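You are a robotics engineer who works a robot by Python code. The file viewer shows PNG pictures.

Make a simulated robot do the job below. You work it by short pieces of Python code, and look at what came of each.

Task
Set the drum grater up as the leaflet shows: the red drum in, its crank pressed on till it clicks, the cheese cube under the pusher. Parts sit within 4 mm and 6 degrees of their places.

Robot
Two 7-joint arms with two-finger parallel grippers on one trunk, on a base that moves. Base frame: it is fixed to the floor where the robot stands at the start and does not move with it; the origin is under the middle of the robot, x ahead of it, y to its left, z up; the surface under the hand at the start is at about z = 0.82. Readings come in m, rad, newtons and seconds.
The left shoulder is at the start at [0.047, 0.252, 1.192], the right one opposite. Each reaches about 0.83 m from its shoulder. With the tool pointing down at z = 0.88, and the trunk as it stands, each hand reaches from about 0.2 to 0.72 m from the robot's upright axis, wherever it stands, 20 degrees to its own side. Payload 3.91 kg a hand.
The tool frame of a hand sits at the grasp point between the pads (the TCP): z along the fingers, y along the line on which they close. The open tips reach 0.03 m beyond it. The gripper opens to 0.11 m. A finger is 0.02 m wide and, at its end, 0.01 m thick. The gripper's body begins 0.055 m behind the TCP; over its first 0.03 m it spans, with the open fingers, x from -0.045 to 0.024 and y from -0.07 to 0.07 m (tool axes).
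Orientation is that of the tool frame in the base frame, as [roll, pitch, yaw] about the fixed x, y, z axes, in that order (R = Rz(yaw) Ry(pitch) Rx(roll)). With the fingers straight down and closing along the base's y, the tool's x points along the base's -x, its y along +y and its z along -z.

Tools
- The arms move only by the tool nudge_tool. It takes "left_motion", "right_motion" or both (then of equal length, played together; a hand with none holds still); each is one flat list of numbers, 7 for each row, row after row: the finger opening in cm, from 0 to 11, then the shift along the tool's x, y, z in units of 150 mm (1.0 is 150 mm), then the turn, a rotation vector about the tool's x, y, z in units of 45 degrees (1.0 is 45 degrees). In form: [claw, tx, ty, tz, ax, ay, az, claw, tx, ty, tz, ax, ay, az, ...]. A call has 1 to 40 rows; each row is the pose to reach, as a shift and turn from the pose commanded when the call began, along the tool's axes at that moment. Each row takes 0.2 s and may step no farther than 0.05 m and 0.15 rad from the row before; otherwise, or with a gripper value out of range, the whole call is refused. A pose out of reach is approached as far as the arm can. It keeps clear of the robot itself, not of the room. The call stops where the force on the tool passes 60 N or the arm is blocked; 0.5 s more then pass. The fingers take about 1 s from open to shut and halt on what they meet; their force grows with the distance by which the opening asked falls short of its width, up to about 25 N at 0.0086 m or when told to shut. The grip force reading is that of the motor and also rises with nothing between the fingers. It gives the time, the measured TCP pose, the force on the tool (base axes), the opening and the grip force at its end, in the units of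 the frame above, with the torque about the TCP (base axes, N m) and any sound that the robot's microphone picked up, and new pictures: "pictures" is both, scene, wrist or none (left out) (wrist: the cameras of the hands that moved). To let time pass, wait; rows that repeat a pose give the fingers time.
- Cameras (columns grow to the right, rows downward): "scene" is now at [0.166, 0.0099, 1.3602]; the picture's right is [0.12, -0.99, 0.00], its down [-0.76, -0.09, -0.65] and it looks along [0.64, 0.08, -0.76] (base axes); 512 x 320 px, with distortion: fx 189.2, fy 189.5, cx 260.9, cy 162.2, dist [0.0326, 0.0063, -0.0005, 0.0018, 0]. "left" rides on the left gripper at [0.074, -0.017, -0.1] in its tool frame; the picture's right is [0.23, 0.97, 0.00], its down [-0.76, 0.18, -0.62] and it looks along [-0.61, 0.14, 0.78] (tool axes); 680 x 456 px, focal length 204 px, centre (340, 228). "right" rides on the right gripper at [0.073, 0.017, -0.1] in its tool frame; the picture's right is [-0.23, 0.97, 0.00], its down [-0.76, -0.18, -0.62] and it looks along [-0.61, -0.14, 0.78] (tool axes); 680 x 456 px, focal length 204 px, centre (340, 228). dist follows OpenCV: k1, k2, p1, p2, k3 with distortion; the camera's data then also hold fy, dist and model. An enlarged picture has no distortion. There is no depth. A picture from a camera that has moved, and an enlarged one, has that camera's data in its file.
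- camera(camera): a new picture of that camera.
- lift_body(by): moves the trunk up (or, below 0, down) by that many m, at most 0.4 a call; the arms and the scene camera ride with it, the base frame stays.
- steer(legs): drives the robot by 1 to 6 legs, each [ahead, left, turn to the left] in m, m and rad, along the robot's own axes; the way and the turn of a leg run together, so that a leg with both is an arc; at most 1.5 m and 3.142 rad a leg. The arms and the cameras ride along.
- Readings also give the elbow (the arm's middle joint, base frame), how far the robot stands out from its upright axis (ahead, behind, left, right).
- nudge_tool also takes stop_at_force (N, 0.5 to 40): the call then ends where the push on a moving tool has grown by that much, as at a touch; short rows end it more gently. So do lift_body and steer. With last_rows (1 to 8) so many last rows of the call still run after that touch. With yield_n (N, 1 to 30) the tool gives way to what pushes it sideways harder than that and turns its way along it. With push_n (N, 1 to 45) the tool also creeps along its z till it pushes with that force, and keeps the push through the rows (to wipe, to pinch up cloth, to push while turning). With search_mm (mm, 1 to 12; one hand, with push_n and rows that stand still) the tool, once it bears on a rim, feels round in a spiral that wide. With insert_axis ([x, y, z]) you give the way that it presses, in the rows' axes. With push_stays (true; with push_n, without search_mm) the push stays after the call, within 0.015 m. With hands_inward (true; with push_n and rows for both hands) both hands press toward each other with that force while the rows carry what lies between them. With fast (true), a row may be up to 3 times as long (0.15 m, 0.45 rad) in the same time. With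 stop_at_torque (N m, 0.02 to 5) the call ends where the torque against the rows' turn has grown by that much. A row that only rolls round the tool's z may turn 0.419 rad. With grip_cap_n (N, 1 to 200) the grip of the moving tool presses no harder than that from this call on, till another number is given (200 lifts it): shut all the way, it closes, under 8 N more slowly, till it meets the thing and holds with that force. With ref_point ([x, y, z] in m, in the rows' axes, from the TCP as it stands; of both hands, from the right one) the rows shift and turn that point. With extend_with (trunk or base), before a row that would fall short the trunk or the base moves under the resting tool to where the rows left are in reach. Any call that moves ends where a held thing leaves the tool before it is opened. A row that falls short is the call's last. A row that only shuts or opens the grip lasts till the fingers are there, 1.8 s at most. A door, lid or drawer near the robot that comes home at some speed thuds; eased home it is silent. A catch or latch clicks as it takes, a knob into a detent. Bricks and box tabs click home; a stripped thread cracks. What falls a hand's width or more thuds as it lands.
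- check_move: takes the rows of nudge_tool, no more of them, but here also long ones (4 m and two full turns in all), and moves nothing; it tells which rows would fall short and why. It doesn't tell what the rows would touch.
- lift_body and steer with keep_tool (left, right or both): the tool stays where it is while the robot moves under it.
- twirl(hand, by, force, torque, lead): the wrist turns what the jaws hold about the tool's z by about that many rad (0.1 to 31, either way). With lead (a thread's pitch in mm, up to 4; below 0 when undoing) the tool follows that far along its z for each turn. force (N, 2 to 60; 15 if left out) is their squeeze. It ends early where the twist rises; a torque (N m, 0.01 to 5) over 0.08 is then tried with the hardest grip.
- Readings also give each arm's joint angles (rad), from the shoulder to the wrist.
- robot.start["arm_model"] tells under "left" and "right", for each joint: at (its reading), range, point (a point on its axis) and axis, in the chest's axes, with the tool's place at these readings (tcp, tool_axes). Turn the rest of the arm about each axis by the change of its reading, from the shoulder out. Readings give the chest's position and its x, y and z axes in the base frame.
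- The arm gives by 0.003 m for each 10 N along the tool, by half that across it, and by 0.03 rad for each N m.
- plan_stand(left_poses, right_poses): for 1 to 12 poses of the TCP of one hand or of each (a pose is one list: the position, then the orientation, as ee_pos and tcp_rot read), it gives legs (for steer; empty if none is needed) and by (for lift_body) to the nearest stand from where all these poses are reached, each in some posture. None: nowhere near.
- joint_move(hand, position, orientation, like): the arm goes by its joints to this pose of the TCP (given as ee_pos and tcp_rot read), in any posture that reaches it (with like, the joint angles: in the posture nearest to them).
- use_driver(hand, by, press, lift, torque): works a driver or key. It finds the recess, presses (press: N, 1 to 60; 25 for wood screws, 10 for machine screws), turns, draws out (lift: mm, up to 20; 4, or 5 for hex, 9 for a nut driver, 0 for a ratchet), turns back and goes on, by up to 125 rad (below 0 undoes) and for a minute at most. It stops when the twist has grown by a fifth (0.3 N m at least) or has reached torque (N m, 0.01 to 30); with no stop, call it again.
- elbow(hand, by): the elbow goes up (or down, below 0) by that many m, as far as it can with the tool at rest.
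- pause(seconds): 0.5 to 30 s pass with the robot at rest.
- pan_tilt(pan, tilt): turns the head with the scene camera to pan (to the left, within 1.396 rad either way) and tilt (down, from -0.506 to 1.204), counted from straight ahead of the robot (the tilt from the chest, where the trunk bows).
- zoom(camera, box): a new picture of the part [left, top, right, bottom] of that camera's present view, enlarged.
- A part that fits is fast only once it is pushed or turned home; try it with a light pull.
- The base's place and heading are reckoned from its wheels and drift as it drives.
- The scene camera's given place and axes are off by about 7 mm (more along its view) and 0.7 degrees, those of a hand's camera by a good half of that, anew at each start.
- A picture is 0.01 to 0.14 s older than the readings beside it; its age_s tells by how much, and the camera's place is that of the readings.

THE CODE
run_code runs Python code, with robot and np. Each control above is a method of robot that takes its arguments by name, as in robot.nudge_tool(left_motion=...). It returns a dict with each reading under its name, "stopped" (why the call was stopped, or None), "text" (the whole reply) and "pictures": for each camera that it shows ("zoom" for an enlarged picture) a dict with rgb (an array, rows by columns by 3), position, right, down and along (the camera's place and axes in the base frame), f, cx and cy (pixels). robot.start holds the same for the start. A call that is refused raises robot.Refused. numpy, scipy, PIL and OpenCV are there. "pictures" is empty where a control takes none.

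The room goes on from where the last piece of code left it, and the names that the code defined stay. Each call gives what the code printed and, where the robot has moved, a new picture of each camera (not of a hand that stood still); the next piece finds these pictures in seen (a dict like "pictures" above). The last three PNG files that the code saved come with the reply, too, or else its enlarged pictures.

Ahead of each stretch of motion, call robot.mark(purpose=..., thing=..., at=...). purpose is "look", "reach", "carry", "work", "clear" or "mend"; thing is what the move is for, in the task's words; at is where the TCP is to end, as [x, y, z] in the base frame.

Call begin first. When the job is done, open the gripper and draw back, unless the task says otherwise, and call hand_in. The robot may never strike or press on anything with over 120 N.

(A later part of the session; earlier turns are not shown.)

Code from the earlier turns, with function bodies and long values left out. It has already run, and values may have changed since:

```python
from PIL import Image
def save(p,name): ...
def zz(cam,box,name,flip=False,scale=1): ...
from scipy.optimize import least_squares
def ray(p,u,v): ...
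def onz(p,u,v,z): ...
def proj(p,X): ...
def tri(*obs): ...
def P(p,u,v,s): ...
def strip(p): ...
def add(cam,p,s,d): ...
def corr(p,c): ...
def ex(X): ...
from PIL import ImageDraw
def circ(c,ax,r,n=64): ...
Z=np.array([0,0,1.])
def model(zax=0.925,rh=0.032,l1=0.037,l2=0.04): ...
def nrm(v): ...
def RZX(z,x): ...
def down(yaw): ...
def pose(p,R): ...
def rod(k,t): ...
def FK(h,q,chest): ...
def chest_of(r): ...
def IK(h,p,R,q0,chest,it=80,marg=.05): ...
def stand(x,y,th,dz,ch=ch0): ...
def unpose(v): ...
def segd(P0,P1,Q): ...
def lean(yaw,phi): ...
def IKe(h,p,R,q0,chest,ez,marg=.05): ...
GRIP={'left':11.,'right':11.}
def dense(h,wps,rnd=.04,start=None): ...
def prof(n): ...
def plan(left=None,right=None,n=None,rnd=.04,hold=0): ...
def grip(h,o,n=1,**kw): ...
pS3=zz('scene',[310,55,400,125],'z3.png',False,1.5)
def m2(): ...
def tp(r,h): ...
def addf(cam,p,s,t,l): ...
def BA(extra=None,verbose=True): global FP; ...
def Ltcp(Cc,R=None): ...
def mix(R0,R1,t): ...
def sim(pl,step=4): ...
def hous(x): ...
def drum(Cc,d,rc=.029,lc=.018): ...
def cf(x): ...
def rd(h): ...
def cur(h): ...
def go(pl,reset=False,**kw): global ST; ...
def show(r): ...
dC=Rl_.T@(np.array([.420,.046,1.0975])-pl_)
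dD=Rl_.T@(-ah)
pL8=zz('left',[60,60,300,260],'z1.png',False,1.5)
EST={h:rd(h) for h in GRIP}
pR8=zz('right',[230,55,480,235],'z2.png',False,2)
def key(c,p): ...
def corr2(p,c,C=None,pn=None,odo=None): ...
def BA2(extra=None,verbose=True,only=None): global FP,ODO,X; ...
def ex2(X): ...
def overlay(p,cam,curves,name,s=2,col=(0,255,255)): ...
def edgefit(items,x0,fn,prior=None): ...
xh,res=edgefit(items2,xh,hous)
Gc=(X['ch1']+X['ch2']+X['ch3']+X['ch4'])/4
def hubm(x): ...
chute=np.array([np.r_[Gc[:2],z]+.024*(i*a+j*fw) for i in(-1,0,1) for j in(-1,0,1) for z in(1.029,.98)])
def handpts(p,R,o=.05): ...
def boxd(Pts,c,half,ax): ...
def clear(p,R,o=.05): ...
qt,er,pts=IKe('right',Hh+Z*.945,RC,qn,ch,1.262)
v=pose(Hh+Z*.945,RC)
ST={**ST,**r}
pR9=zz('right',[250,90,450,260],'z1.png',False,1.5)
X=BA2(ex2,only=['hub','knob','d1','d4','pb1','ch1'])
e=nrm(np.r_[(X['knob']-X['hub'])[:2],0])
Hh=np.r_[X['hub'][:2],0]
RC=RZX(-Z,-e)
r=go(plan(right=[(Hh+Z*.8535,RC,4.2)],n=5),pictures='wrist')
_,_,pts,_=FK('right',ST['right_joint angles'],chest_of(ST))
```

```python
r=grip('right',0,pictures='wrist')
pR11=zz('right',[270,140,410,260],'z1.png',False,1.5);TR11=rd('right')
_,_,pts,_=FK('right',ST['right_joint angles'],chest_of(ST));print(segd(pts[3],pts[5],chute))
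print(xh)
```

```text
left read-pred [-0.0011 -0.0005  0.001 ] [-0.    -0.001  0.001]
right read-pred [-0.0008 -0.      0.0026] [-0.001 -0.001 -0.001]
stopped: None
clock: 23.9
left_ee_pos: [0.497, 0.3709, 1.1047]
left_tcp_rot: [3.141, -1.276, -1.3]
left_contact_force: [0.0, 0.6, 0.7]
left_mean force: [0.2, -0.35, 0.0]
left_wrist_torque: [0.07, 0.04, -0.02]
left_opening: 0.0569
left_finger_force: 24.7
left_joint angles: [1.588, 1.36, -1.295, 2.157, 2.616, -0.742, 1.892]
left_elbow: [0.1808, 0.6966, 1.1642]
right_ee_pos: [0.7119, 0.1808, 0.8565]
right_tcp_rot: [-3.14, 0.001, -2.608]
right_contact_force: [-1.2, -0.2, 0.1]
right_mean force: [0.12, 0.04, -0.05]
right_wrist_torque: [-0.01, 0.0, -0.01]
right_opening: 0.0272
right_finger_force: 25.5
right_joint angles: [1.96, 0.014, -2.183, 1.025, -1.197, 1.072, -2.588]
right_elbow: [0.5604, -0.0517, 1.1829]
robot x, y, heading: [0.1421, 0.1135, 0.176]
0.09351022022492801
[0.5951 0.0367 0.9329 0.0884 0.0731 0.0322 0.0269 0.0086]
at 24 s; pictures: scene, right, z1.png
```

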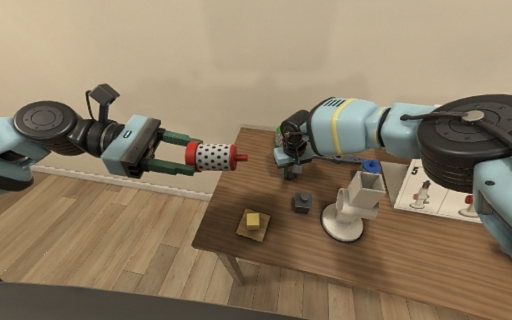

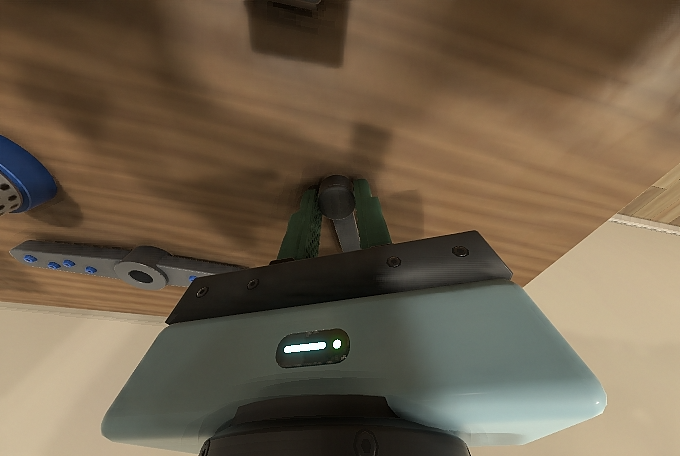

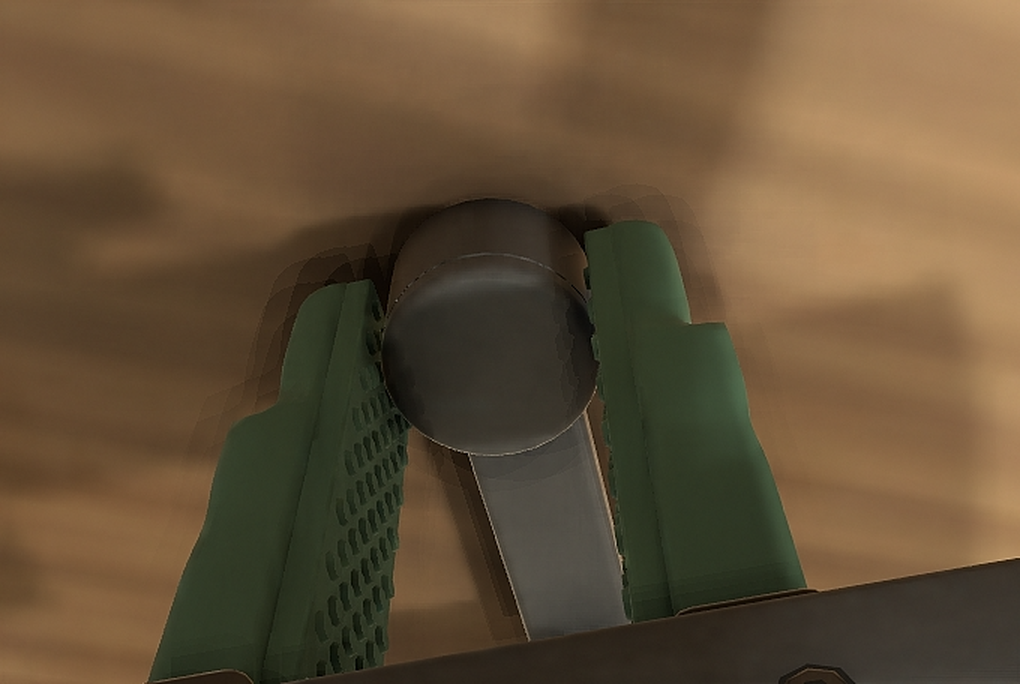

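```python
def T2(*obs): return tri(*[(corr2(p,c),(u+.5)/s-.5,(v+.5)/s-.5) for c,p,u,v,s in obs])
S0=robot.start['pictures']['scene'];R0p=robot.start['pictures']['right'];L0p=robot.start['pictures']['left']
print('pin end',T2(('left',pL8,829,163,1.5),('scene',S0,386,165,1),('left',L0p,80,173,1)))
print('yellow tip',T2(('left',pL8,845,108,1.5),('scene',S0,400,160,1)))
print('wingnut',T2(('left',pL8,872,12,1.5),('scene',S0,460,154,1),('right',R0p,191,260,1)))
print('wood',T2(('left',pL8,878,180,1.5),('scene',S0,397,178,1)))
q8=dict(pR8);q8.update(f=204.,cx=340.,cy=228.)
LT,_=T2(('scene',pS3,205,86,1.5),('right',q8,141,301,1));print('leaflet top',LT,_)
LB=X['lf'];LR=onz(corr2(S0,'scene'),436,155,.822);print(LR)
nL=nrm(np.cross(LT-LB,LR-LB));nL*=-np.sign(nL[0]);print(nL)
a=nrm([-np.sin(.095),np.cos(.095),0]);fw=np.cross(a,Z);AX=np.c_[fw,a,Z]
M=np.array([.5944,.0372,.9329]);E=M-a*.0745
RP=RZX(a,Z);pP=E-a*.085
pc,Rc=cur('right')
pl=plan(right=[(pc+Z*.11-e*.0,Rc),(np.array([.675,.11,1.09]),mix(Rc,RP,.08)),(np.array([.60,-.03,1.125]),mix(Rc,RP,.33)),(np.array([.585,-.125,1.06]),mix(Rc,RP,.65)),(pP,RP)],rnd=.06)
print(len(pl[0]['right_motion'])//7,robot.check_move(**pl[0])['text'])
q=np.array(ST['right_joint angles']);ch=chest_of(ST)
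for i,(p,R) in enumerate(pl[1]['right']):
    q,er,pts=IK('right',p,R,q,ch);hp=handpts(p,R,.028);cr=p+np.array([[-.08,0,.033],[-.07,0,-.007],[.014,0,.033],[-.04,0,.033]])@R.T
    print(i,round(er,3),p.round(3),q.round(2),'wr',pts[5].round(2),'el',pts[3].round(2),[float(v) for v in clear(p,R,.028).values()],'cr',round(boxd(cr,np.r_[Gc[:2],.96],np.array([.032,.039,.069]),AX),3),'fa',round(segd(pts[3],pts[5],chute),3),'leaf',round(((hp-LB)@nL).min(),3),round((pts[5]-LB)@nL,3))
```

```text
pin end (array([ 0.6345, -0.3522,  0.8549]), [0.0039, 0.0027, 0.0063])
yellow tip (array([ 0.6251, -0.3747,  0.8969]), [0.0012, 0.0012])
wingnut (array([ 0.6542, -0.5427,  0.9116]), [0.0013, 0.0007, 0.0009])
wood (array([ 0.5993, -0.3879,  0.8367]), [0.0015, 0.0015])
leaflet top [ 0.8349 -0.1258  1.0847] [0.0006, 0.0006]
[ 0.7344 -0.5674  0.822 ]
[-0.8652 -0.0959  0.4921]
27 every row is in reach
0 0.0 [0.712 0.181 0.871] [ 1.99  0.02 -2.17  1.05 -1.19  1.09 -2.58] wr [0.71 0.18 1.06] el [ 0.56 -0.05  1.19] [0.075, 0.058, 0.062] cr 0.158 fa 0.105 leaf -0.062 0.065
1 0.0 [0.712 0.181 0.902] [ 2.05  0.04 -2.15  1.09 -1.17  1.13 -2.57] wr [0.71 0.18 1.09] el [ 0.56 -0.06  1.21] [0.075, 0.062, 0.079] cr 0.151 fa 0.128 leaf -0.047 0.08
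2 0.0 [0.712 0.18  0.94 ] [ 2.12  0.06 -2.13  1.13 -1.14  1.18 -2.57] wr [0.71 0.18 1.13] el [ 0.56 -0.07  1.24] [0.074, 0.083, 0.08] cr 0.148 fa 0.156 leaf -0.028 0.099
3 0.0 [0.708 0.172 0.977] [ 2.19  0.11 -2.1   1.19 -1.11  1.22 -2.55] wr [0.71 0.17 1.17] el [ 0.56 -0.08  1.26] [0.074, 0.109, 0.088] cr 0.14 fa 0.182 leaf -0.006 0.119
4 0.0 [0.699 0.155 1.01 ] [ 2.25  0.18 -2.08  1.28 -1.07  1.26 -2.52] wr [0.71 0.15 1.2 ] el [ 0.56 -0.11  1.28] [0.083, 0.113, 0.102] cr 0.12 fa 0.205 leaf 0.018 0.141
5 0.0 [0.689 0.136 1.044] [ 2.32  0.25 -2.05  1.35 -1.02  1.3  -2.5 ] wr [0.7  0.13 1.23] el [ 0.55 -0.13  1.3 ] [0.106, 0.103, 0.127] cr 0.099 fa 0.228 leaf 0.043 0.162
6 0.0 [0.679 0.117 1.075] [ 2.37  0.33 -2.03  1.41 -0.97  1.35 -2.48] wr [0.7  0.1  1.26] el [ 0.54 -0.16  1.32] [0.086, 0.104, 0.154] cr 0.079 fa 0.251 leaf 0.068 0.182
7 0.0 [0.666 0.094 1.093] [ 2.4   0.41 -2.02  1.48 -0.91  1.37 -2.44] wr [0.7  0.07 1.28] el [ 0.54 -0.19  1.32] [0.066, 0.105, 0.17] cr 0.062 fa 0.263 leaf 0.088 0.195
8 0.0 [0.652 0.066 1.101] [ 2.42  0.52 -2.02  1.55 -0.85  1.38 -2.4 ] wr [0.7  0.04 1.28] el [ 0.53 -0.22  1.32] [0.048, 0.105, 0.179] cr 0.049 fa 0.265 leaf 0.105 0.203
9 0.0 [0.637 0.038 1.108] [ 2.44  0.63 -2.02  1.62 -0.8   1.4  -2.36] wr [ 0.69 -0.    1.28] el [ 0.52 -0.25  1.32] [0.046, 0.106, 0.192] cr 0.052 fa 0.264 leaf 0.123 0.21
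10 0.0 [0.622 0.01  1.115] [ 2.45  0.74 -2.02  1.68 -0.74  1.41 -2.32] wr [ 0.69 -0.04  1.29] el [ 0.5  -0.29  1.31] [0.048, 0.112, 0.205] cr 0.048 fa 0.265 leaf 0.142 0.218
11 0.0 [ 0.607 -0.017  1.121] [ 2.47  0.85 -2.03  1.74 -0.68  1.43 -2.29] wr [ 0.68 -0.08  1.28] el [ 0.49 -0.32  1.3 ] [0.054, 0.117, 0.22] cr 0.049 fa 0.268 leaf 0.161 0.225
12 0.0 [ 0.599 -0.038  1.119] [ 2.46  0.93 -2.04  1.76 -0.64  1.44 -2.26] wr [ 0.68 -0.12  1.27] el [ 0.47 -0.34  1.29] [0.057, 0.115, 0.227] cr 0.037 fa 0.267 leaf 0.17 0.223
13 0.0 [ 0.596 -0.053  1.11 ] [ 2.44  0.99 -2.06  1.76 -0.59  1.43 -2.25] wr [ 0.68 -0.14  1.25] el [ 0.46 -0.36  1.28] [0.057, 0.109, 0.226] cr 0.023 fa 0.262 leaf 0.162 0.214
14 0.0 [ 0.594 -0.067  1.099] [ 2.41  1.06 -2.08  1.76 -0.55  1.43 -2.24] wr [ 0.69 -0.17  1.23] el [ 0.45 -0.37  1.26] [0.056, 0.103, 0.226] cr 0.021 fa 0.26 leaf 0.152 0.205
15 0.0 [ 0.592 -0.082  1.089] [ 2.38  1.11 -2.09  1.75 -0.5   1.42 -2.24] wr [ 0.69 -0.2   1.21] el [ 0.44 -0.38  1.25] [0.051, 0.099, 0.227] cr 0.032 fa 0.261 leaf 0.142 0.197
16 0.0 [ 0.589 -0.097  1.079] [ 2.35  1.17 -2.11  1.74 -0.46  1.42 -2.23] wr [ 0.68 -0.22  1.19] el [ 0.43 -0.4   1.24] [0.053, 0.098, 0.23] cr 0.043 fa 0.265 leaf 0.133 0.191
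17 0.0 [ 0.587 -0.112  1.069] [ 2.31  1.22 -2.13  1.73 -0.41  1.42 -2.23] wr [ 0.68 -0.25  1.16] el [ 0.42 -0.41  1.23] [0.059, 0.099, 0.233] cr 0.056 fa 0.273 leaf 0.125 0.186
18 0.0 [ 0.586 -0.122  1.057] [ 2.27  1.26 -2.15  1.72 -0.35  1.41 -2.23] wr [ 0.67 -0.27  1.14] el [ 0.41 -0.41  1.22] [0.065, 0.094, 0.234] cr 0.062 fa 0.279 leaf 0.116 0.179
19 0.0 [ 0.589 -0.124  1.04 ] [ 2.21  1.27 -2.17  1.69 -0.28  1.37 -2.24] wr [ 0.67 -0.28  1.11] el [ 0.41 -0.41  1.21] [0.065, 0.082, 0.226] cr 0.058 fa 0.279 leaf 0.102 0.169
20 0.0 [ 0.592 -0.124  1.022] [ 2.15  1.27 -2.18  1.67 -0.2   1.34 -2.27] wr [ 0.67 -0.29  1.08] el [ 0.41 -0.41  1.2 ] [0.063, 0.07, 0.217] cr 0.055 fa 0.279 leaf 0.088 0.157
21 0.0 [ 0.596 -0.123  1.004] [ 2.08  1.26 -2.2   1.64 -0.11  1.31 -2.29] wr [ 0.66 -0.3   1.05] el [ 0.41 -0.41  1.19] [0.064, 0.06, 0.208] cr 0.054 fa 0.281 leaf 0.075 0.148
22 0.0 [ 0.599 -0.123  0.986] [ 2.    1.25 -2.21  1.61 -0.01  1.28 -2.32] wr [ 0.65 -0.3   1.02] el [ 0.42 -0.41  1.18] [0.065, 0.054, 0.201] cr 0.053 fa 0.286 leaf 0.064 0.139
23 0.0 [ 0.603 -0.123  0.968] [ 1.93  1.23 -2.21  1.59  0.09  1.27 -2.35] wr [ 0.65 -0.31  0.99] el [ 0.42 -0.41  1.17] [0.067, 0.054, 0.195] cr 0.053 fa 0.289 leaf 0.054 0.132
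24 0.0 [ 0.606 -0.122  0.95 ] [ 1.85  1.21 -2.21  1.56  0.19  1.25 -2.38] wr [ 0.64 -0.31  0.96] el [ 0.42 -0.4   1.16] [0.069, 0.054, 0.191] cr 0.053 fa 0.292 leaf 0.045 0.127
25 0.0 [ 0.609 -0.122  0.938] [ 1.8   1.2  -2.21  1.54  0.26  1.25 -2.4 ] wr [ 0.63 -0.31  0.94] el [ 0.43 -0.4   1.15] [0.07, 0.055, 0.19] cr 0.053 fa 0.294 leaf 0.04 0.124
26 0.0 [ 0.61  -0.122  0.933] [ 1.78  1.19 -2.21  1.53  0.3   1.25 -2.41] wr [ 0.63 -0.31  0.93] el [ 0.43 -0.4   1.15] [0.071, 0.056, 0.189] cr 0.053 fa 0.295 leaf 0.038 0.123
at 24 s; pictures: scene
```

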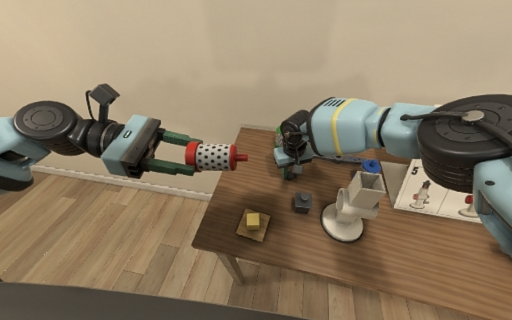

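```python
def toolcam(p,cam,T):
    q=corr(p,cam);t,R=T;q['position']=R.T@(q['position']-t)
    for k in('right','down','along'): q[k]=R.T@q[k]
    return q
def efit(its,x0,fn,prior=None):
    x0=np.array(x0,float)
    def f(dx):
        x=x0+dx*.001;cs=fn(x);r=[]
        for q,s,i,uv in its:
            c=(proj(q,cs[i])+.5)*s-.5
            for w in np.array(uv,float):
                A_,B_=c[:-1],c[1:];d=B_-A_;t=np.clip(((w-A_)*d).sum(1)/np.maximum((d*d).sum(1),1e-9),0,1);v=w-(A_+t[:,None]*d);k=np.argmin((v*v).sum(1))
                r.append(np.sign(d[k,0]*v[k,1]-d[k,1]*v[k,0])*np.linalg.norm(v[k]))
        if prior is not None: r+=list(dx*.001/np.array(prior))
        return np.array(r)
    s=least_squares(f,np.zeros(len(x0)),loss='soft_l1',f_scale=2);return x0+s.x*.001,np.round(s.fun,1)
def ov(p,q,curves,name,s):
    im=Image.fromarray(p['rgb']);im=im.resize((int(im.width*s),int(im.height*s)),Image.LANCZOS);d=ImageDraw.Draw(im)
    for c in curves:
        uv=(proj(q,c)+.5)*s-.5;d.line([tuple(x) for x in uv],fill=(0,255,255),width=1)
    im.save(name)
pLd=zz('left',[265,105,405,245],'z1.png',False,2);qLd=toolcam(pLd,'left',rd('left'))
pSd=zz('scene',[160,125,256,185],'z2.png',False,2.5);qSd=toolcam(pSd,'scene',cur('left'))
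def dm(x):
    Cc=x[:3];d=nrm([np.sin(x[3]),x[4],np.cos(x[3])])
    return [circ(Cc,d,.029,128),circ(Cc+d*.018,d,.029,128),circ(Cc+d*.0835,d,.026,128),circ(Cc+d*.110,d,.0062),circ(Cc,d,.023,128),circ(Cc+d*.087,d,.007)]
xd=np.r_[dC,np.arcsin(dD[0]),0]
ov(pLd,qLd,dm(xd),'z1.png',2);ov(pSd,qSd,dm(xd),'z2.png',2.5)
qR11=toolcam(pR11,'right',TR11)
def cm(x): return [circ([x[0],x[1],x[2]],Z,.014,96),circ([x[0],x[1],x[2]+x[3]],Z,.014,96)]
xk,res=efit([(qR11,1.5,0,[(490,253),(430,270),(550,270),(382,360),(420,432),(495,456),(560,435)]),(qR11,1.5,1,[(490,198),(430,217),(555,217)])],[0,0,.02,.014],cm);print(xk,res)
ov(pR11,qR11,cm(xk),'z3.png',1.5)
```

```text
[0.0017 0.0016 0.0146 0.0154] [-2.2 -0.7  1.4  4.5 -0.5 -2.1  0.7 -0.5 -0.   0.7]
at 24 s; pictures: z1.png, z2.png, z3.png
```

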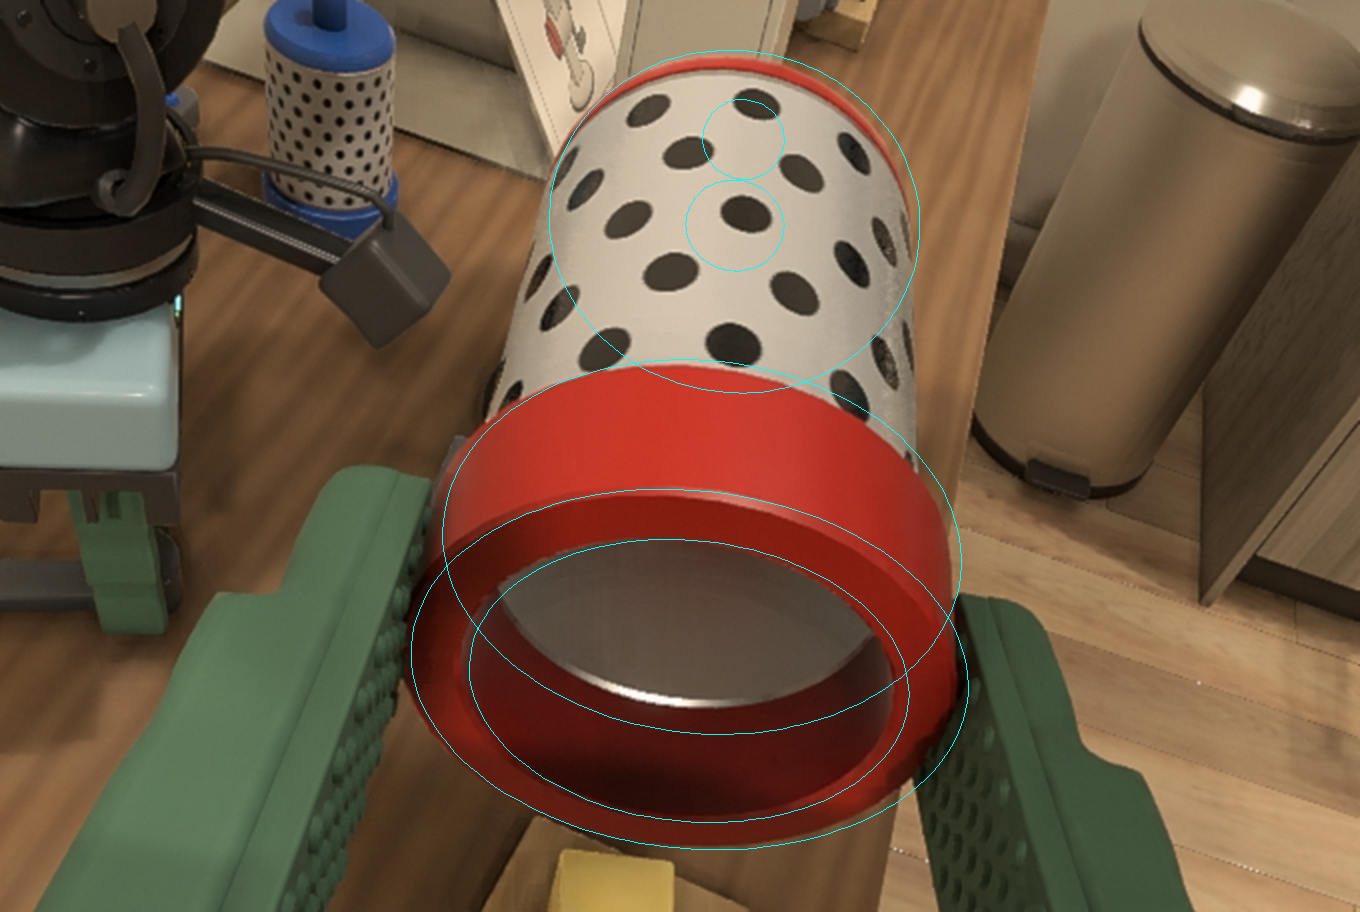

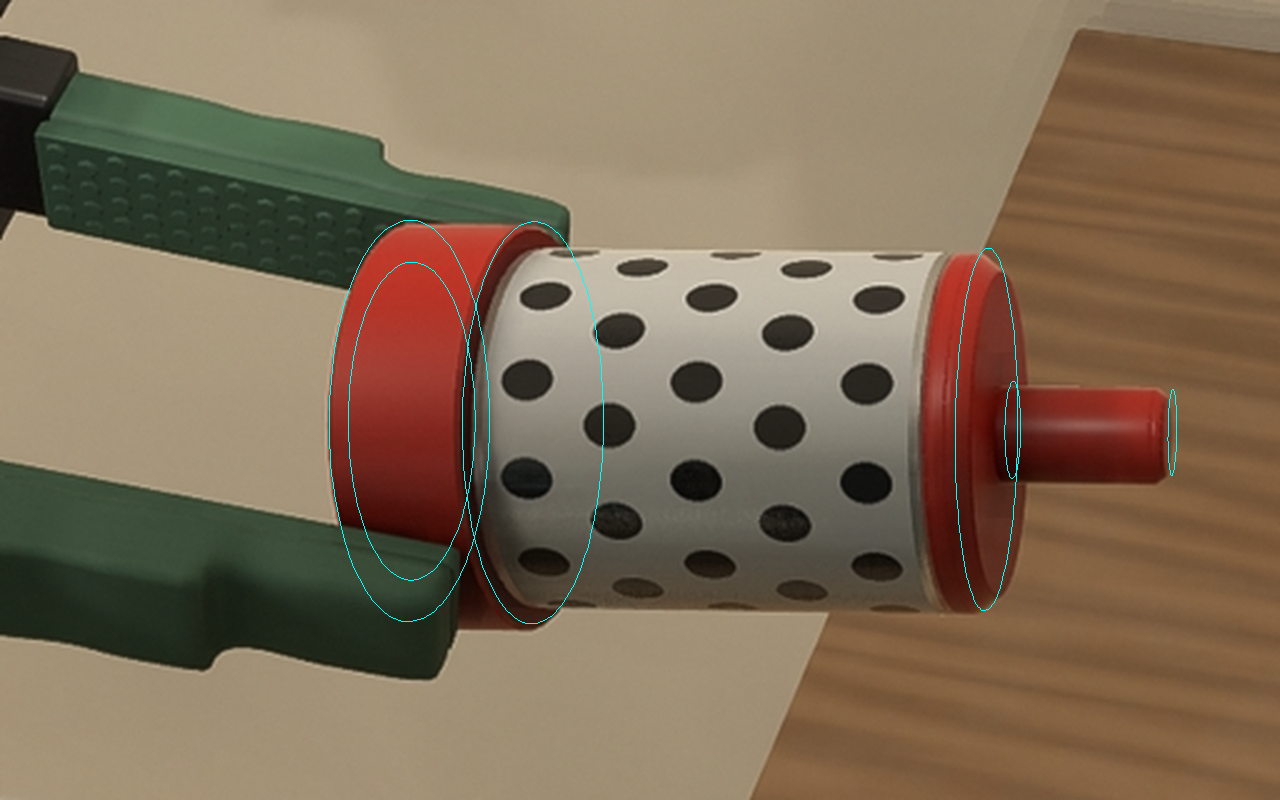

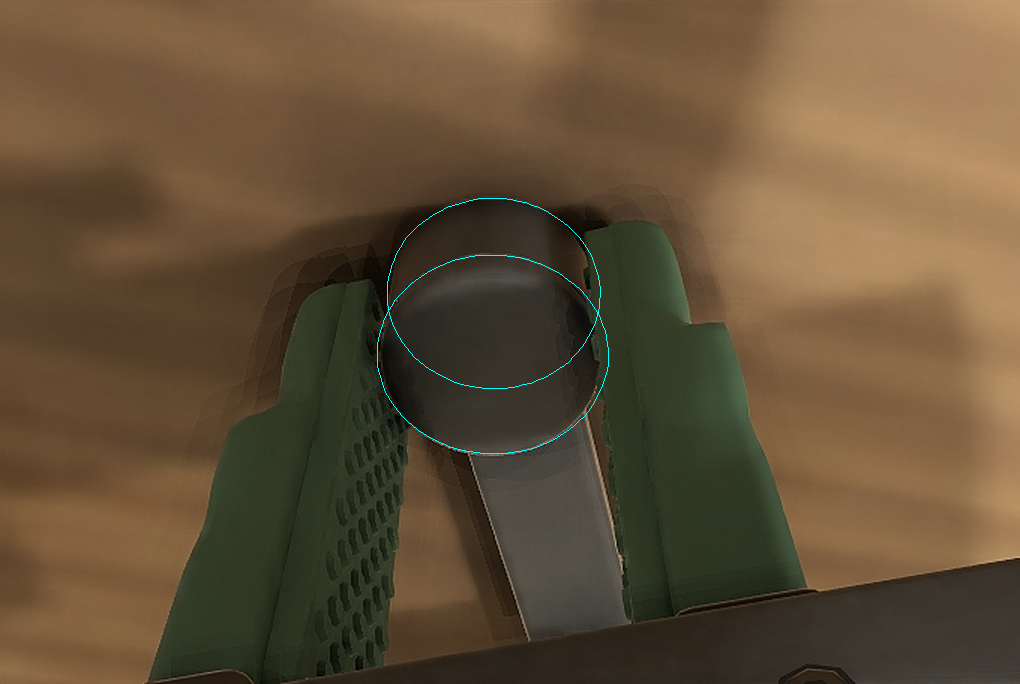

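```python
dC=np.array([-.003,-.0005,.0165]);dD=nrm([.2915,0,.9566])
RLt=RZX(-a*np.cos(np.arcsin(dD[0]))-Z*dD[0],Z);print(RLt@dD,a)
def Lat(s,dz=0): return M+a*s+Z*dz-RLt@dC   # collar end s from the mouth
pP=E-a*.075+Z*.025
plR=plan(right=[(pc+Z*.11,Rc),(np.array([.675,.11,1.10]),mix(Rc,RP,.07)),(np.array([.60,-.04,1.135]),mix(Rc,RP,.30)),(np.array([.585,-.125,1.075]),mix(Rc,RP,.62)),(pP,RP)],rnd=.06)
n=len(plR[0]['right_motion'])//7
plL=plan(left=[(Lat(.17,.06),RLt),(Lat(.125),RLt)],n=13,rnd=.05)
k=n-13;rowsL=[GRIP['left'],0,0,0,0,0,0]*k+plL[0]['left_motion']
pl=({**plR[0],'left_motion':[float(x) for x in rowsL]},{**plR[1],'left':[cur('left')]*k+plL[1]['left']})
print(n,robot.check_move(**pl[0])['text'])
q=np.array(ST['right_joint angles']);ql=np.array(ST['left_joint angles'])
for i,(p,R) in enumerate(pl[1]['right']):
    q,er,pts=IK('right',p,R,q,ch);hp=handpts(p,R,.028);cr=p+np.array([[-.08,0,.033],[-.07,0,-.007],[.014,0,.033],[-.04,0,.033]])@R.T
    pL_,RL_=pl[1]['left'][i];ql,el,ptl=IK('left',pL_,RL_,ql,ch);tip=pL_+RL_@(dC+dD*.11)
    if i%2==0 or i==n-1: print(i,p.round(3),[float(v) for v in clear(p,R,.028).values()],'cr',round(boxd(cr,np.r_[Gc[:2],.96],np.array([.032,.039,.069]),AX),3),'leaf',round(((hp-LB)@nL).min(),3),'| tip',tip.round(3),round(np.linalg.norm(hp-tip,axis=1).min(),3),ql.round(2),round(el,3))
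```

```text
[ 0.0949 -0.9955 -0.    ] [-0.0949  0.9955  0.    ]
27 every row is in reach
0 [0.712 0.181 0.871] [0.075, 0.058, 0.062] cr 0.158 leaf -0.062 | tip [0.532 0.251 1.096] 0.156 [ 1.59  1.36 -1.29  2.16  2.62 -0.74  1.89] 0.0
2 [0.712 0.18  0.941] [0.074, 0.084, 0.08] cr 0.148 leaf -0.027 | tip [0.532 0.251 1.096] 0.123 [ 1.59  1.36 -1.29  2.16  2.62 -0.74  1.89] 0.0
4 [0.699 0.155 1.014] [0.085, 0.114, 0.105] cr 0.12 leaf 0.02 | tip [0.532 0.251 1.096] 0.126 [ 1.59  1.36 -1.29  2.16  2.62 -0.74  1.89] 0.0
6 [0.679 0.118 1.081] [0.089, 0.111, 0.161] cr 0.082 leaf 0.071 | tip [0.532 0.251 1.096] 0.14 [ 1.59  1.36 -1.29  2.16  2.62 -0.74  1.89] 0.0
8 [0.651 0.062 1.111] [0.056, 0.115, 0.19] cr 0.056 leaf 0.112 | tip [0.532 0.251 1.096] 0.186 [ 1.59  1.36 -1.29  2.16  2.62 -0.74  1.89] 0.0
10 [ 0.618 -0.005  1.127] [0.06, 0.124, 0.22] cr 0.058 leaf 0.153 | tip [0.532 0.251 1.096] 0.234 [ 1.59  1.36 -1.29  2.16  2.62 -0.74  1.89] 0.0
12 [ 0.598 -0.053  1.126] [0.072, 0.125, 0.24] cr 0.042 leaf 0.176 | tip [0.532 0.251 1.096] 0.273 [ 1.59  1.36 -1.29  2.16  2.62 -0.74  1.89] 0.0
14 [ 0.593 -0.079  1.107] [0.066, 0.115, 0.239] cr 0.033 leaf 0.16 | tip [0.534 0.243 1.091] 0.288 [ 1.59  1.33 -1.3   2.15  2.6  -0.73  1.9 ] 0.0
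16 [ 0.588 -0.106  1.088] [0.065, 0.111, 0.242] cr 0.053 leaf 0.14 | tip [0.547 0.209 1.068] 0.278 [ 1.57  1.2  -1.34  2.11  2.53 -0.68  1.91] 0.0
18 [ 0.587 -0.123  1.066] [0.069, 0.102, 0.24] cr 0.066 leaf 0.121 | tip [0.561 0.17  1.043] 0.256 [ 1.56  1.06 -1.39  2.04  2.48 -0.64  1.9 ] 0.0
20 [ 0.593 -0.12   1.035] [0.061, 0.077, 0.221] cr 0.052 leaf 0.093 | tip [0.575 0.133 1.017] 0.216 [ 1.54  0.91 -1.42  1.94  2.44 -0.63  1.88] 0.0
22 [ 0.599 -0.117  1.004] [0.059, 0.055, 0.203] cr 0.047 leaf 0.072 | tip [0.587 0.096 0.989] 0.179 [ 1.51  0.78 -1.45  1.84  2.42 -0.62  1.84] 0.0
24 [ 0.606 -0.113  0.973] [0.06, 0.046, 0.19] cr 0.044 leaf 0.056 | tip [0.592 0.066 0.952] 0.15 [ 1.45  0.68 -1.47  1.76  2.39 -0.58  1.8 ] 0.0
26 [ 0.609 -0.112  0.958] [0.061, 0.046, 0.185] cr 0.043 leaf 0.05 | tip [0.593 0.052 0.933] 0.138 [ 1.42  0.64 -1.48  1.73  2.38 -0.56  1.77] 0.0
at 24 s; pictures: scene
```

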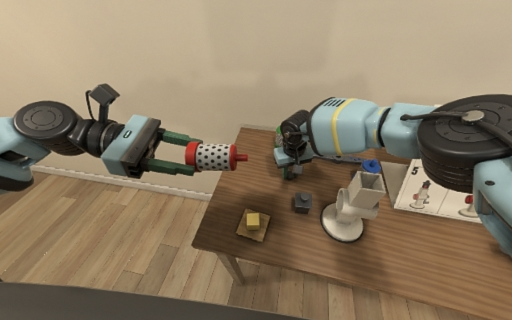

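```python
robot.mark(purpose='carry',thing='crank (right hand) and red drum (left hand) to the grater',at=list(map(float,pP)))
r=go(pl)
pL11=zz('left',[250,60,430,245],'z1.png',False,2)
pR12=zz('right',[250,90,430,270],'z2.png',False,2)
pS9=zz('scene',[280,165,430,255],'z3.png',False,2.5)
```

```text
left read-pred [-0.0025  0.0007  0.    ] [ 0.003  0.001 -0.005]
right read-pred [-0.0023  0.0018 -0.0031] [-0.002 -0.003 -0.002]
stopped: None
clock: 29.8
left_ee_pos: [0.5781, 0.1771, 0.9406]
left_tcp_rot: [3.138, -1.272, -1.477]
left_contact_force: [0.4, -0.6, 0.0]
left_wrist_torque: [0.05, 0.03, 0.0]
left_opening: 0.0569
left_finger_force: 24.3
left_joint angles: [1.415, 0.635, -1.477, 1.724, 2.372, -0.565, 1.773]
left_elbow: [0.3566, 0.5816, 1.0555]
right_ee_pos: [0.6063, -0.1098, 0.9548]
right_tcp_rot: [2.189, -1.567, 2.616]
right_contact_force: [-0.7, 0.0, -0.5]
right_wrist_torque: [-0.04, -0.01, 0.02]
right_opening: 0.0272
right_finger_force: 24.5
right_joint angles: [1.747, 1.243, -2.093, 1.611, 0.234, 1.182, -2.332]
right_elbow: [0.4138, -0.4084, 1.1525]
robot x, y, heading: [0.1421, 0.1135, 0.176]
at 30 s; pictures: scene, right, left, z1.png, z2.png, z3.png
```

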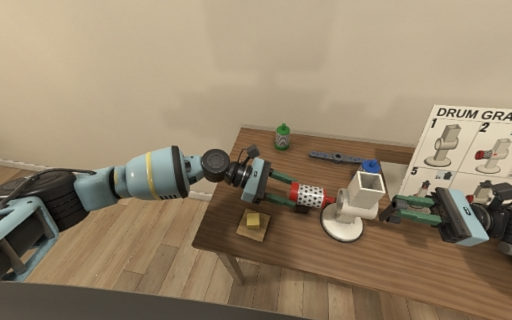

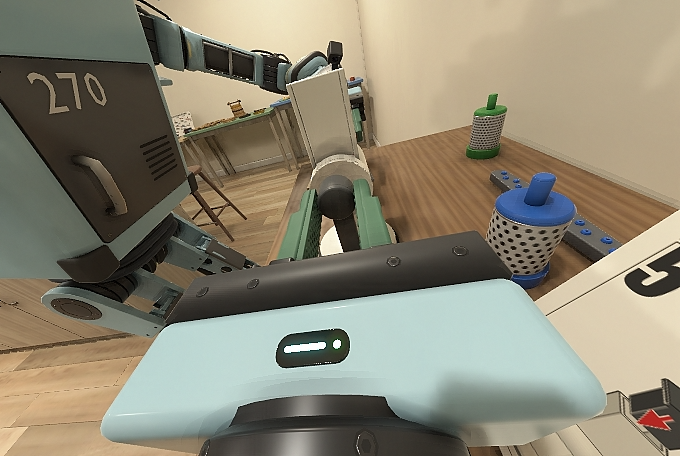

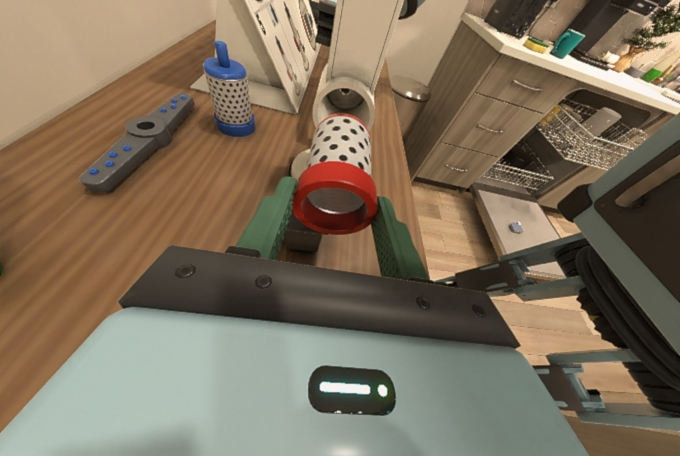

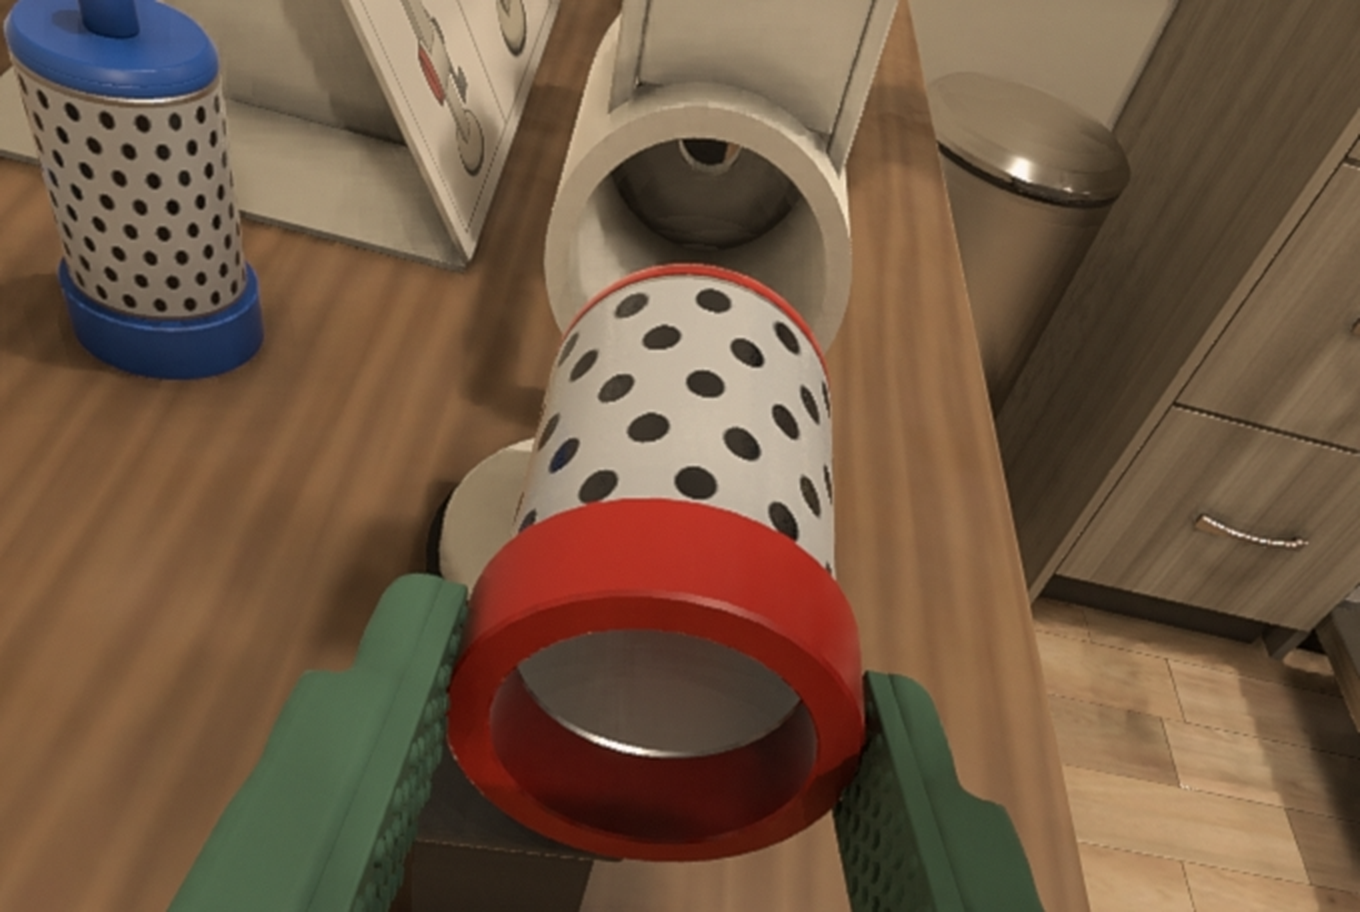

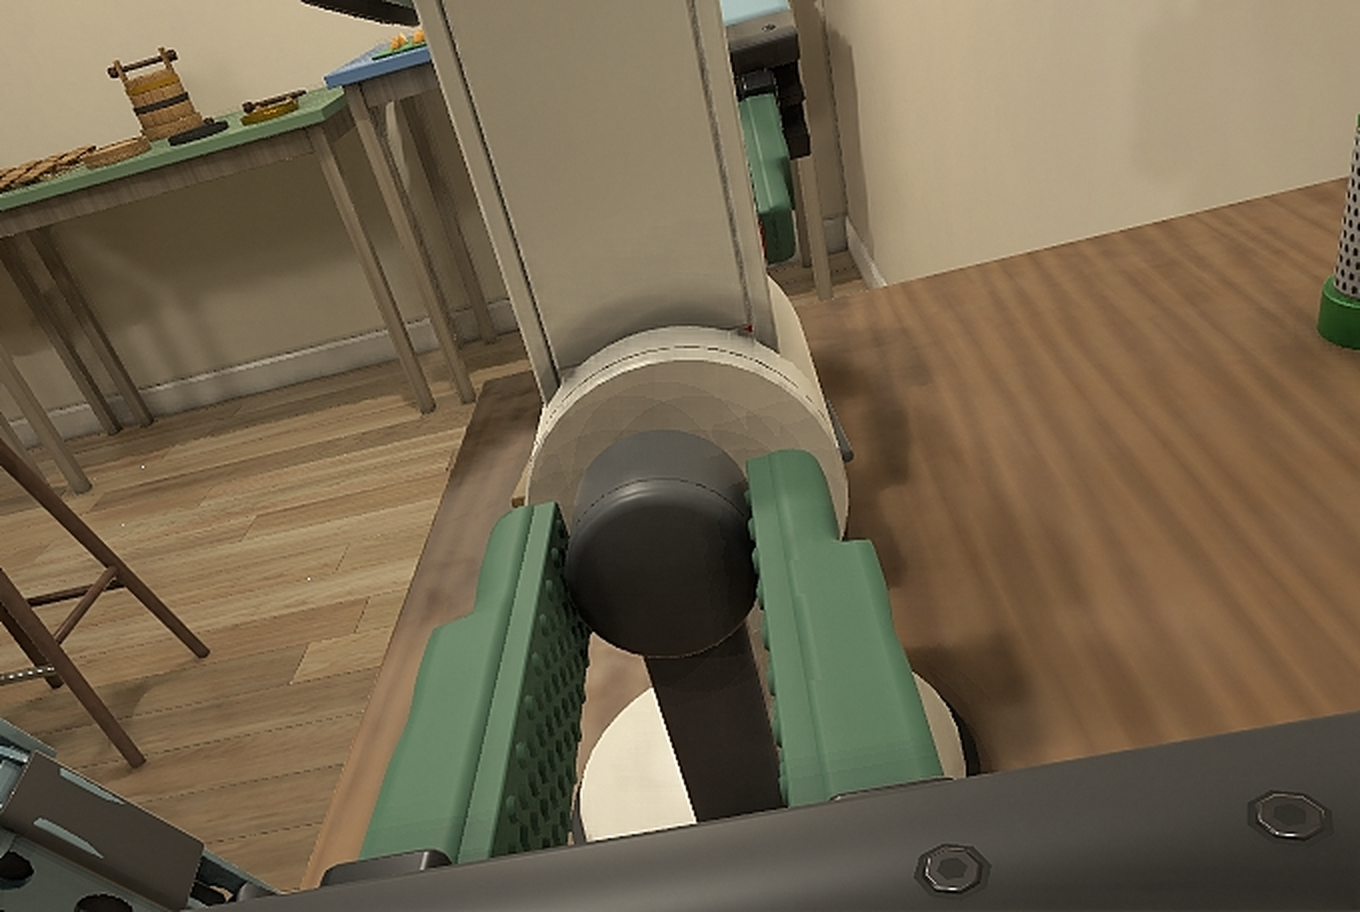

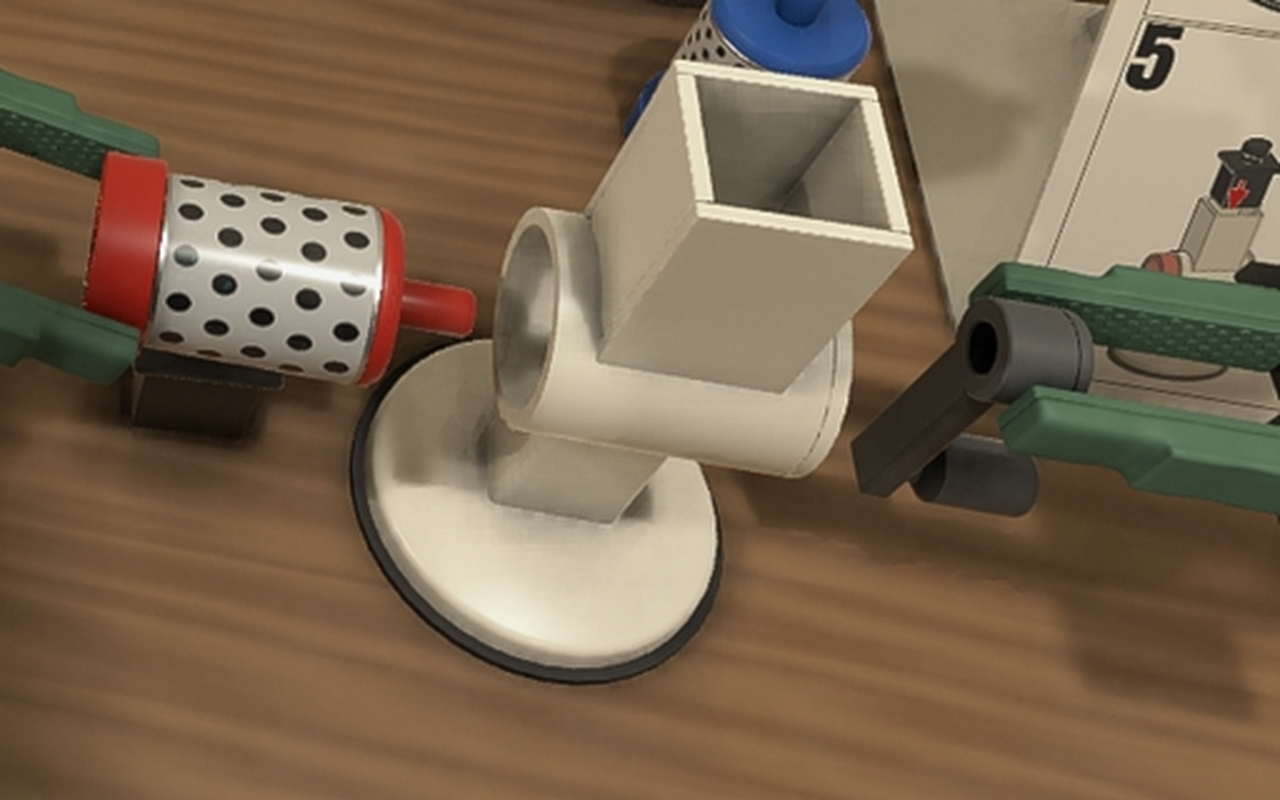

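```python
TL=rd('left');qL=corr(pL11,'left');qS=corr2(pS9,'scene')
def hm(x):
    aa=nrm([-np.sin(x[3]),np.cos(x[3]),0]);m=x[:3]
    return [circ(m,aa,.032,128),circ(m,aa,.027,128),circ(m-aa*.070,aa,.027,128),circ(m-aa*.070,aa,.0082,64),circ(m-aa*.0745,aa,.031,128)]
itsL=[(qL,2,1,[(690,138),(630,156),(590,205),(578,250),(583,295),(750,151),(800,195),(823,250),(815,320)]),(qL,2,0,[(700,105),(640,117),(580,165),(545,260),(555,320),(770,121),(825,175),(851,255),(840,325)]),(qL,2,2,[(705,247),(650,228),(615,185),(760,236),(795,200)]),(qL,2,3,[(708,175),(680,150),(738,152)])]
xl,res=efit(itsL,np.r_[M,.095],hm,prior=[.003,.003,.003,.005]);print('mouth by left cam',xl,res)
itsS=[(qS,2.5,1,[(535,221),(553,270),(548,340),(530,395),(515,407),(499,350),(508,275)]),(qS,2.5,0,[(537,208),(494,330),(513,427)])]
xs,res=efit(itsS,np.r_[M,.095],hm,prior=[.002,.002,.002,.005]);print('mouth by scene',xs,res)
def dw(x):
    Cc=x[:3];d=-nrm([-np.sin(x[3]),np.cos(x[3]),x[4]]);n_=nrm(np.cross(d,Cc+d*.05-qS['position']))
    dist=np.linalg.norm(np.cross(d,Cc-qS['position']));v_=nrm(np.cross(n_,d));v_*=np.sign(v_@(qS['position']-Cc))
    def sil(r,s,t0,t1): 
        k=r/dist;o=r*(s*np.sqrt(1-k*k)*n_+k*v_);return np.array([Cc+o+d*t0,Cc+o+d*t1])
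    return [circ(Cc,d,.029,128),circ(Cc+d*.018,d,.029,128),circ(Cc+d*.081,d,.026,128),circ(Cc,d,.023,128),sil(.026,1,.018,.08),sil(.026,-1,.018,.08),sil(.007,1,.086,.108),sil(.007,-1,.086,.108),circ(Cc+d*.109,d,.0062)]
Cw=TL[0]+TL[1]@dC;dW=TL[1]@dD;x0=np.r_[Cw,np.arctan2(dW[0],-dW[1]),-dW[2]];print('nominal drum',x0)
itsD=[(qL,2,0,[(449,715),(500,810),(660,861),(800,825),(864,735),(660,596)]),(qL,2,3,[(490,715),(650,630),(817,742),(660,839)]),(qL,2,1,[(650,498),(560,513),(770,527)]),(qL,2,2,[(690,263),(610,284),(780,293),(572,325),(820,345)])]
xdl,res=efit(itsD,x0,dw,prior=[.002,.002,.002,.01,.01]);print('drum by left',xdl,res)
ov(pL11,qL,hm(xl)+dw(xdl)[:4],'z1.png',2);ov(pS9,qS,hm(xs)+dw(xdl),'z2.png',2.5)
def off(xd_,xm):
    aa=nrm([-np.sin(xm[3]),np.cos(xm[3]),0]);d=-nrm([-np.sin(xd_[3]),np.cos(xd_[3]),xd_[4]]);f_=np.cross(aa,Z)
    return [np.array([(xd_[:3]+d*t-xm[:3])@w for w in(f_,aa,Z)]) for t in(0,.083)]
print(off(xdl,xl),off(xdl,xs))
```

```text
mouth by left cam [0.5936 0.0333 0.9336 0.1054] [-1.   0.6 -3.5 -5.8 -8.3 -2.4 -3.6 -2.1 -1.   1.5  1.  -0.4  2.6  4.   3.8  0.9  0.6  1.7 -2.  -0.3  0.4  0.8 -1.   1.6 -0.6 -1.2 -0.3 -1.3  0.2
  2.1]
mouth by scene [0.5959 0.0368 0.9319 0.0858] [ 1.4 -1.  -0.8 -0.9 -1.3 -1.4 -1.5 -2.4 -0.2  1.   0.7 -0.2 -0.5 -1.8]
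nominal drum [0.5799 0.1623 0.9329 0.0904 0.003 ]
drum by left [ 0.581   0.1605  0.9332  0.089  -0.0163] [ 2.5 -4.2 -1.7  5.8 -1.8 -0.7 -0.8 -2.7  1.1  0.4  1.7  0.8  1.6 -0.8 -1.  -1.6  2.1  0.8  0.5 -0.9  0.1 -0.1 -1.9]
[array([ 0.0009,  0.1279, -0.0005]), array([-0.0005,  0.0449,  0.0009])] [array([-0.0043,  0.1246,  0.0012]), array([-0.004 ,  0.0416,  0.0026])]
at 30 s; pictures: z1.png, z2.png
```

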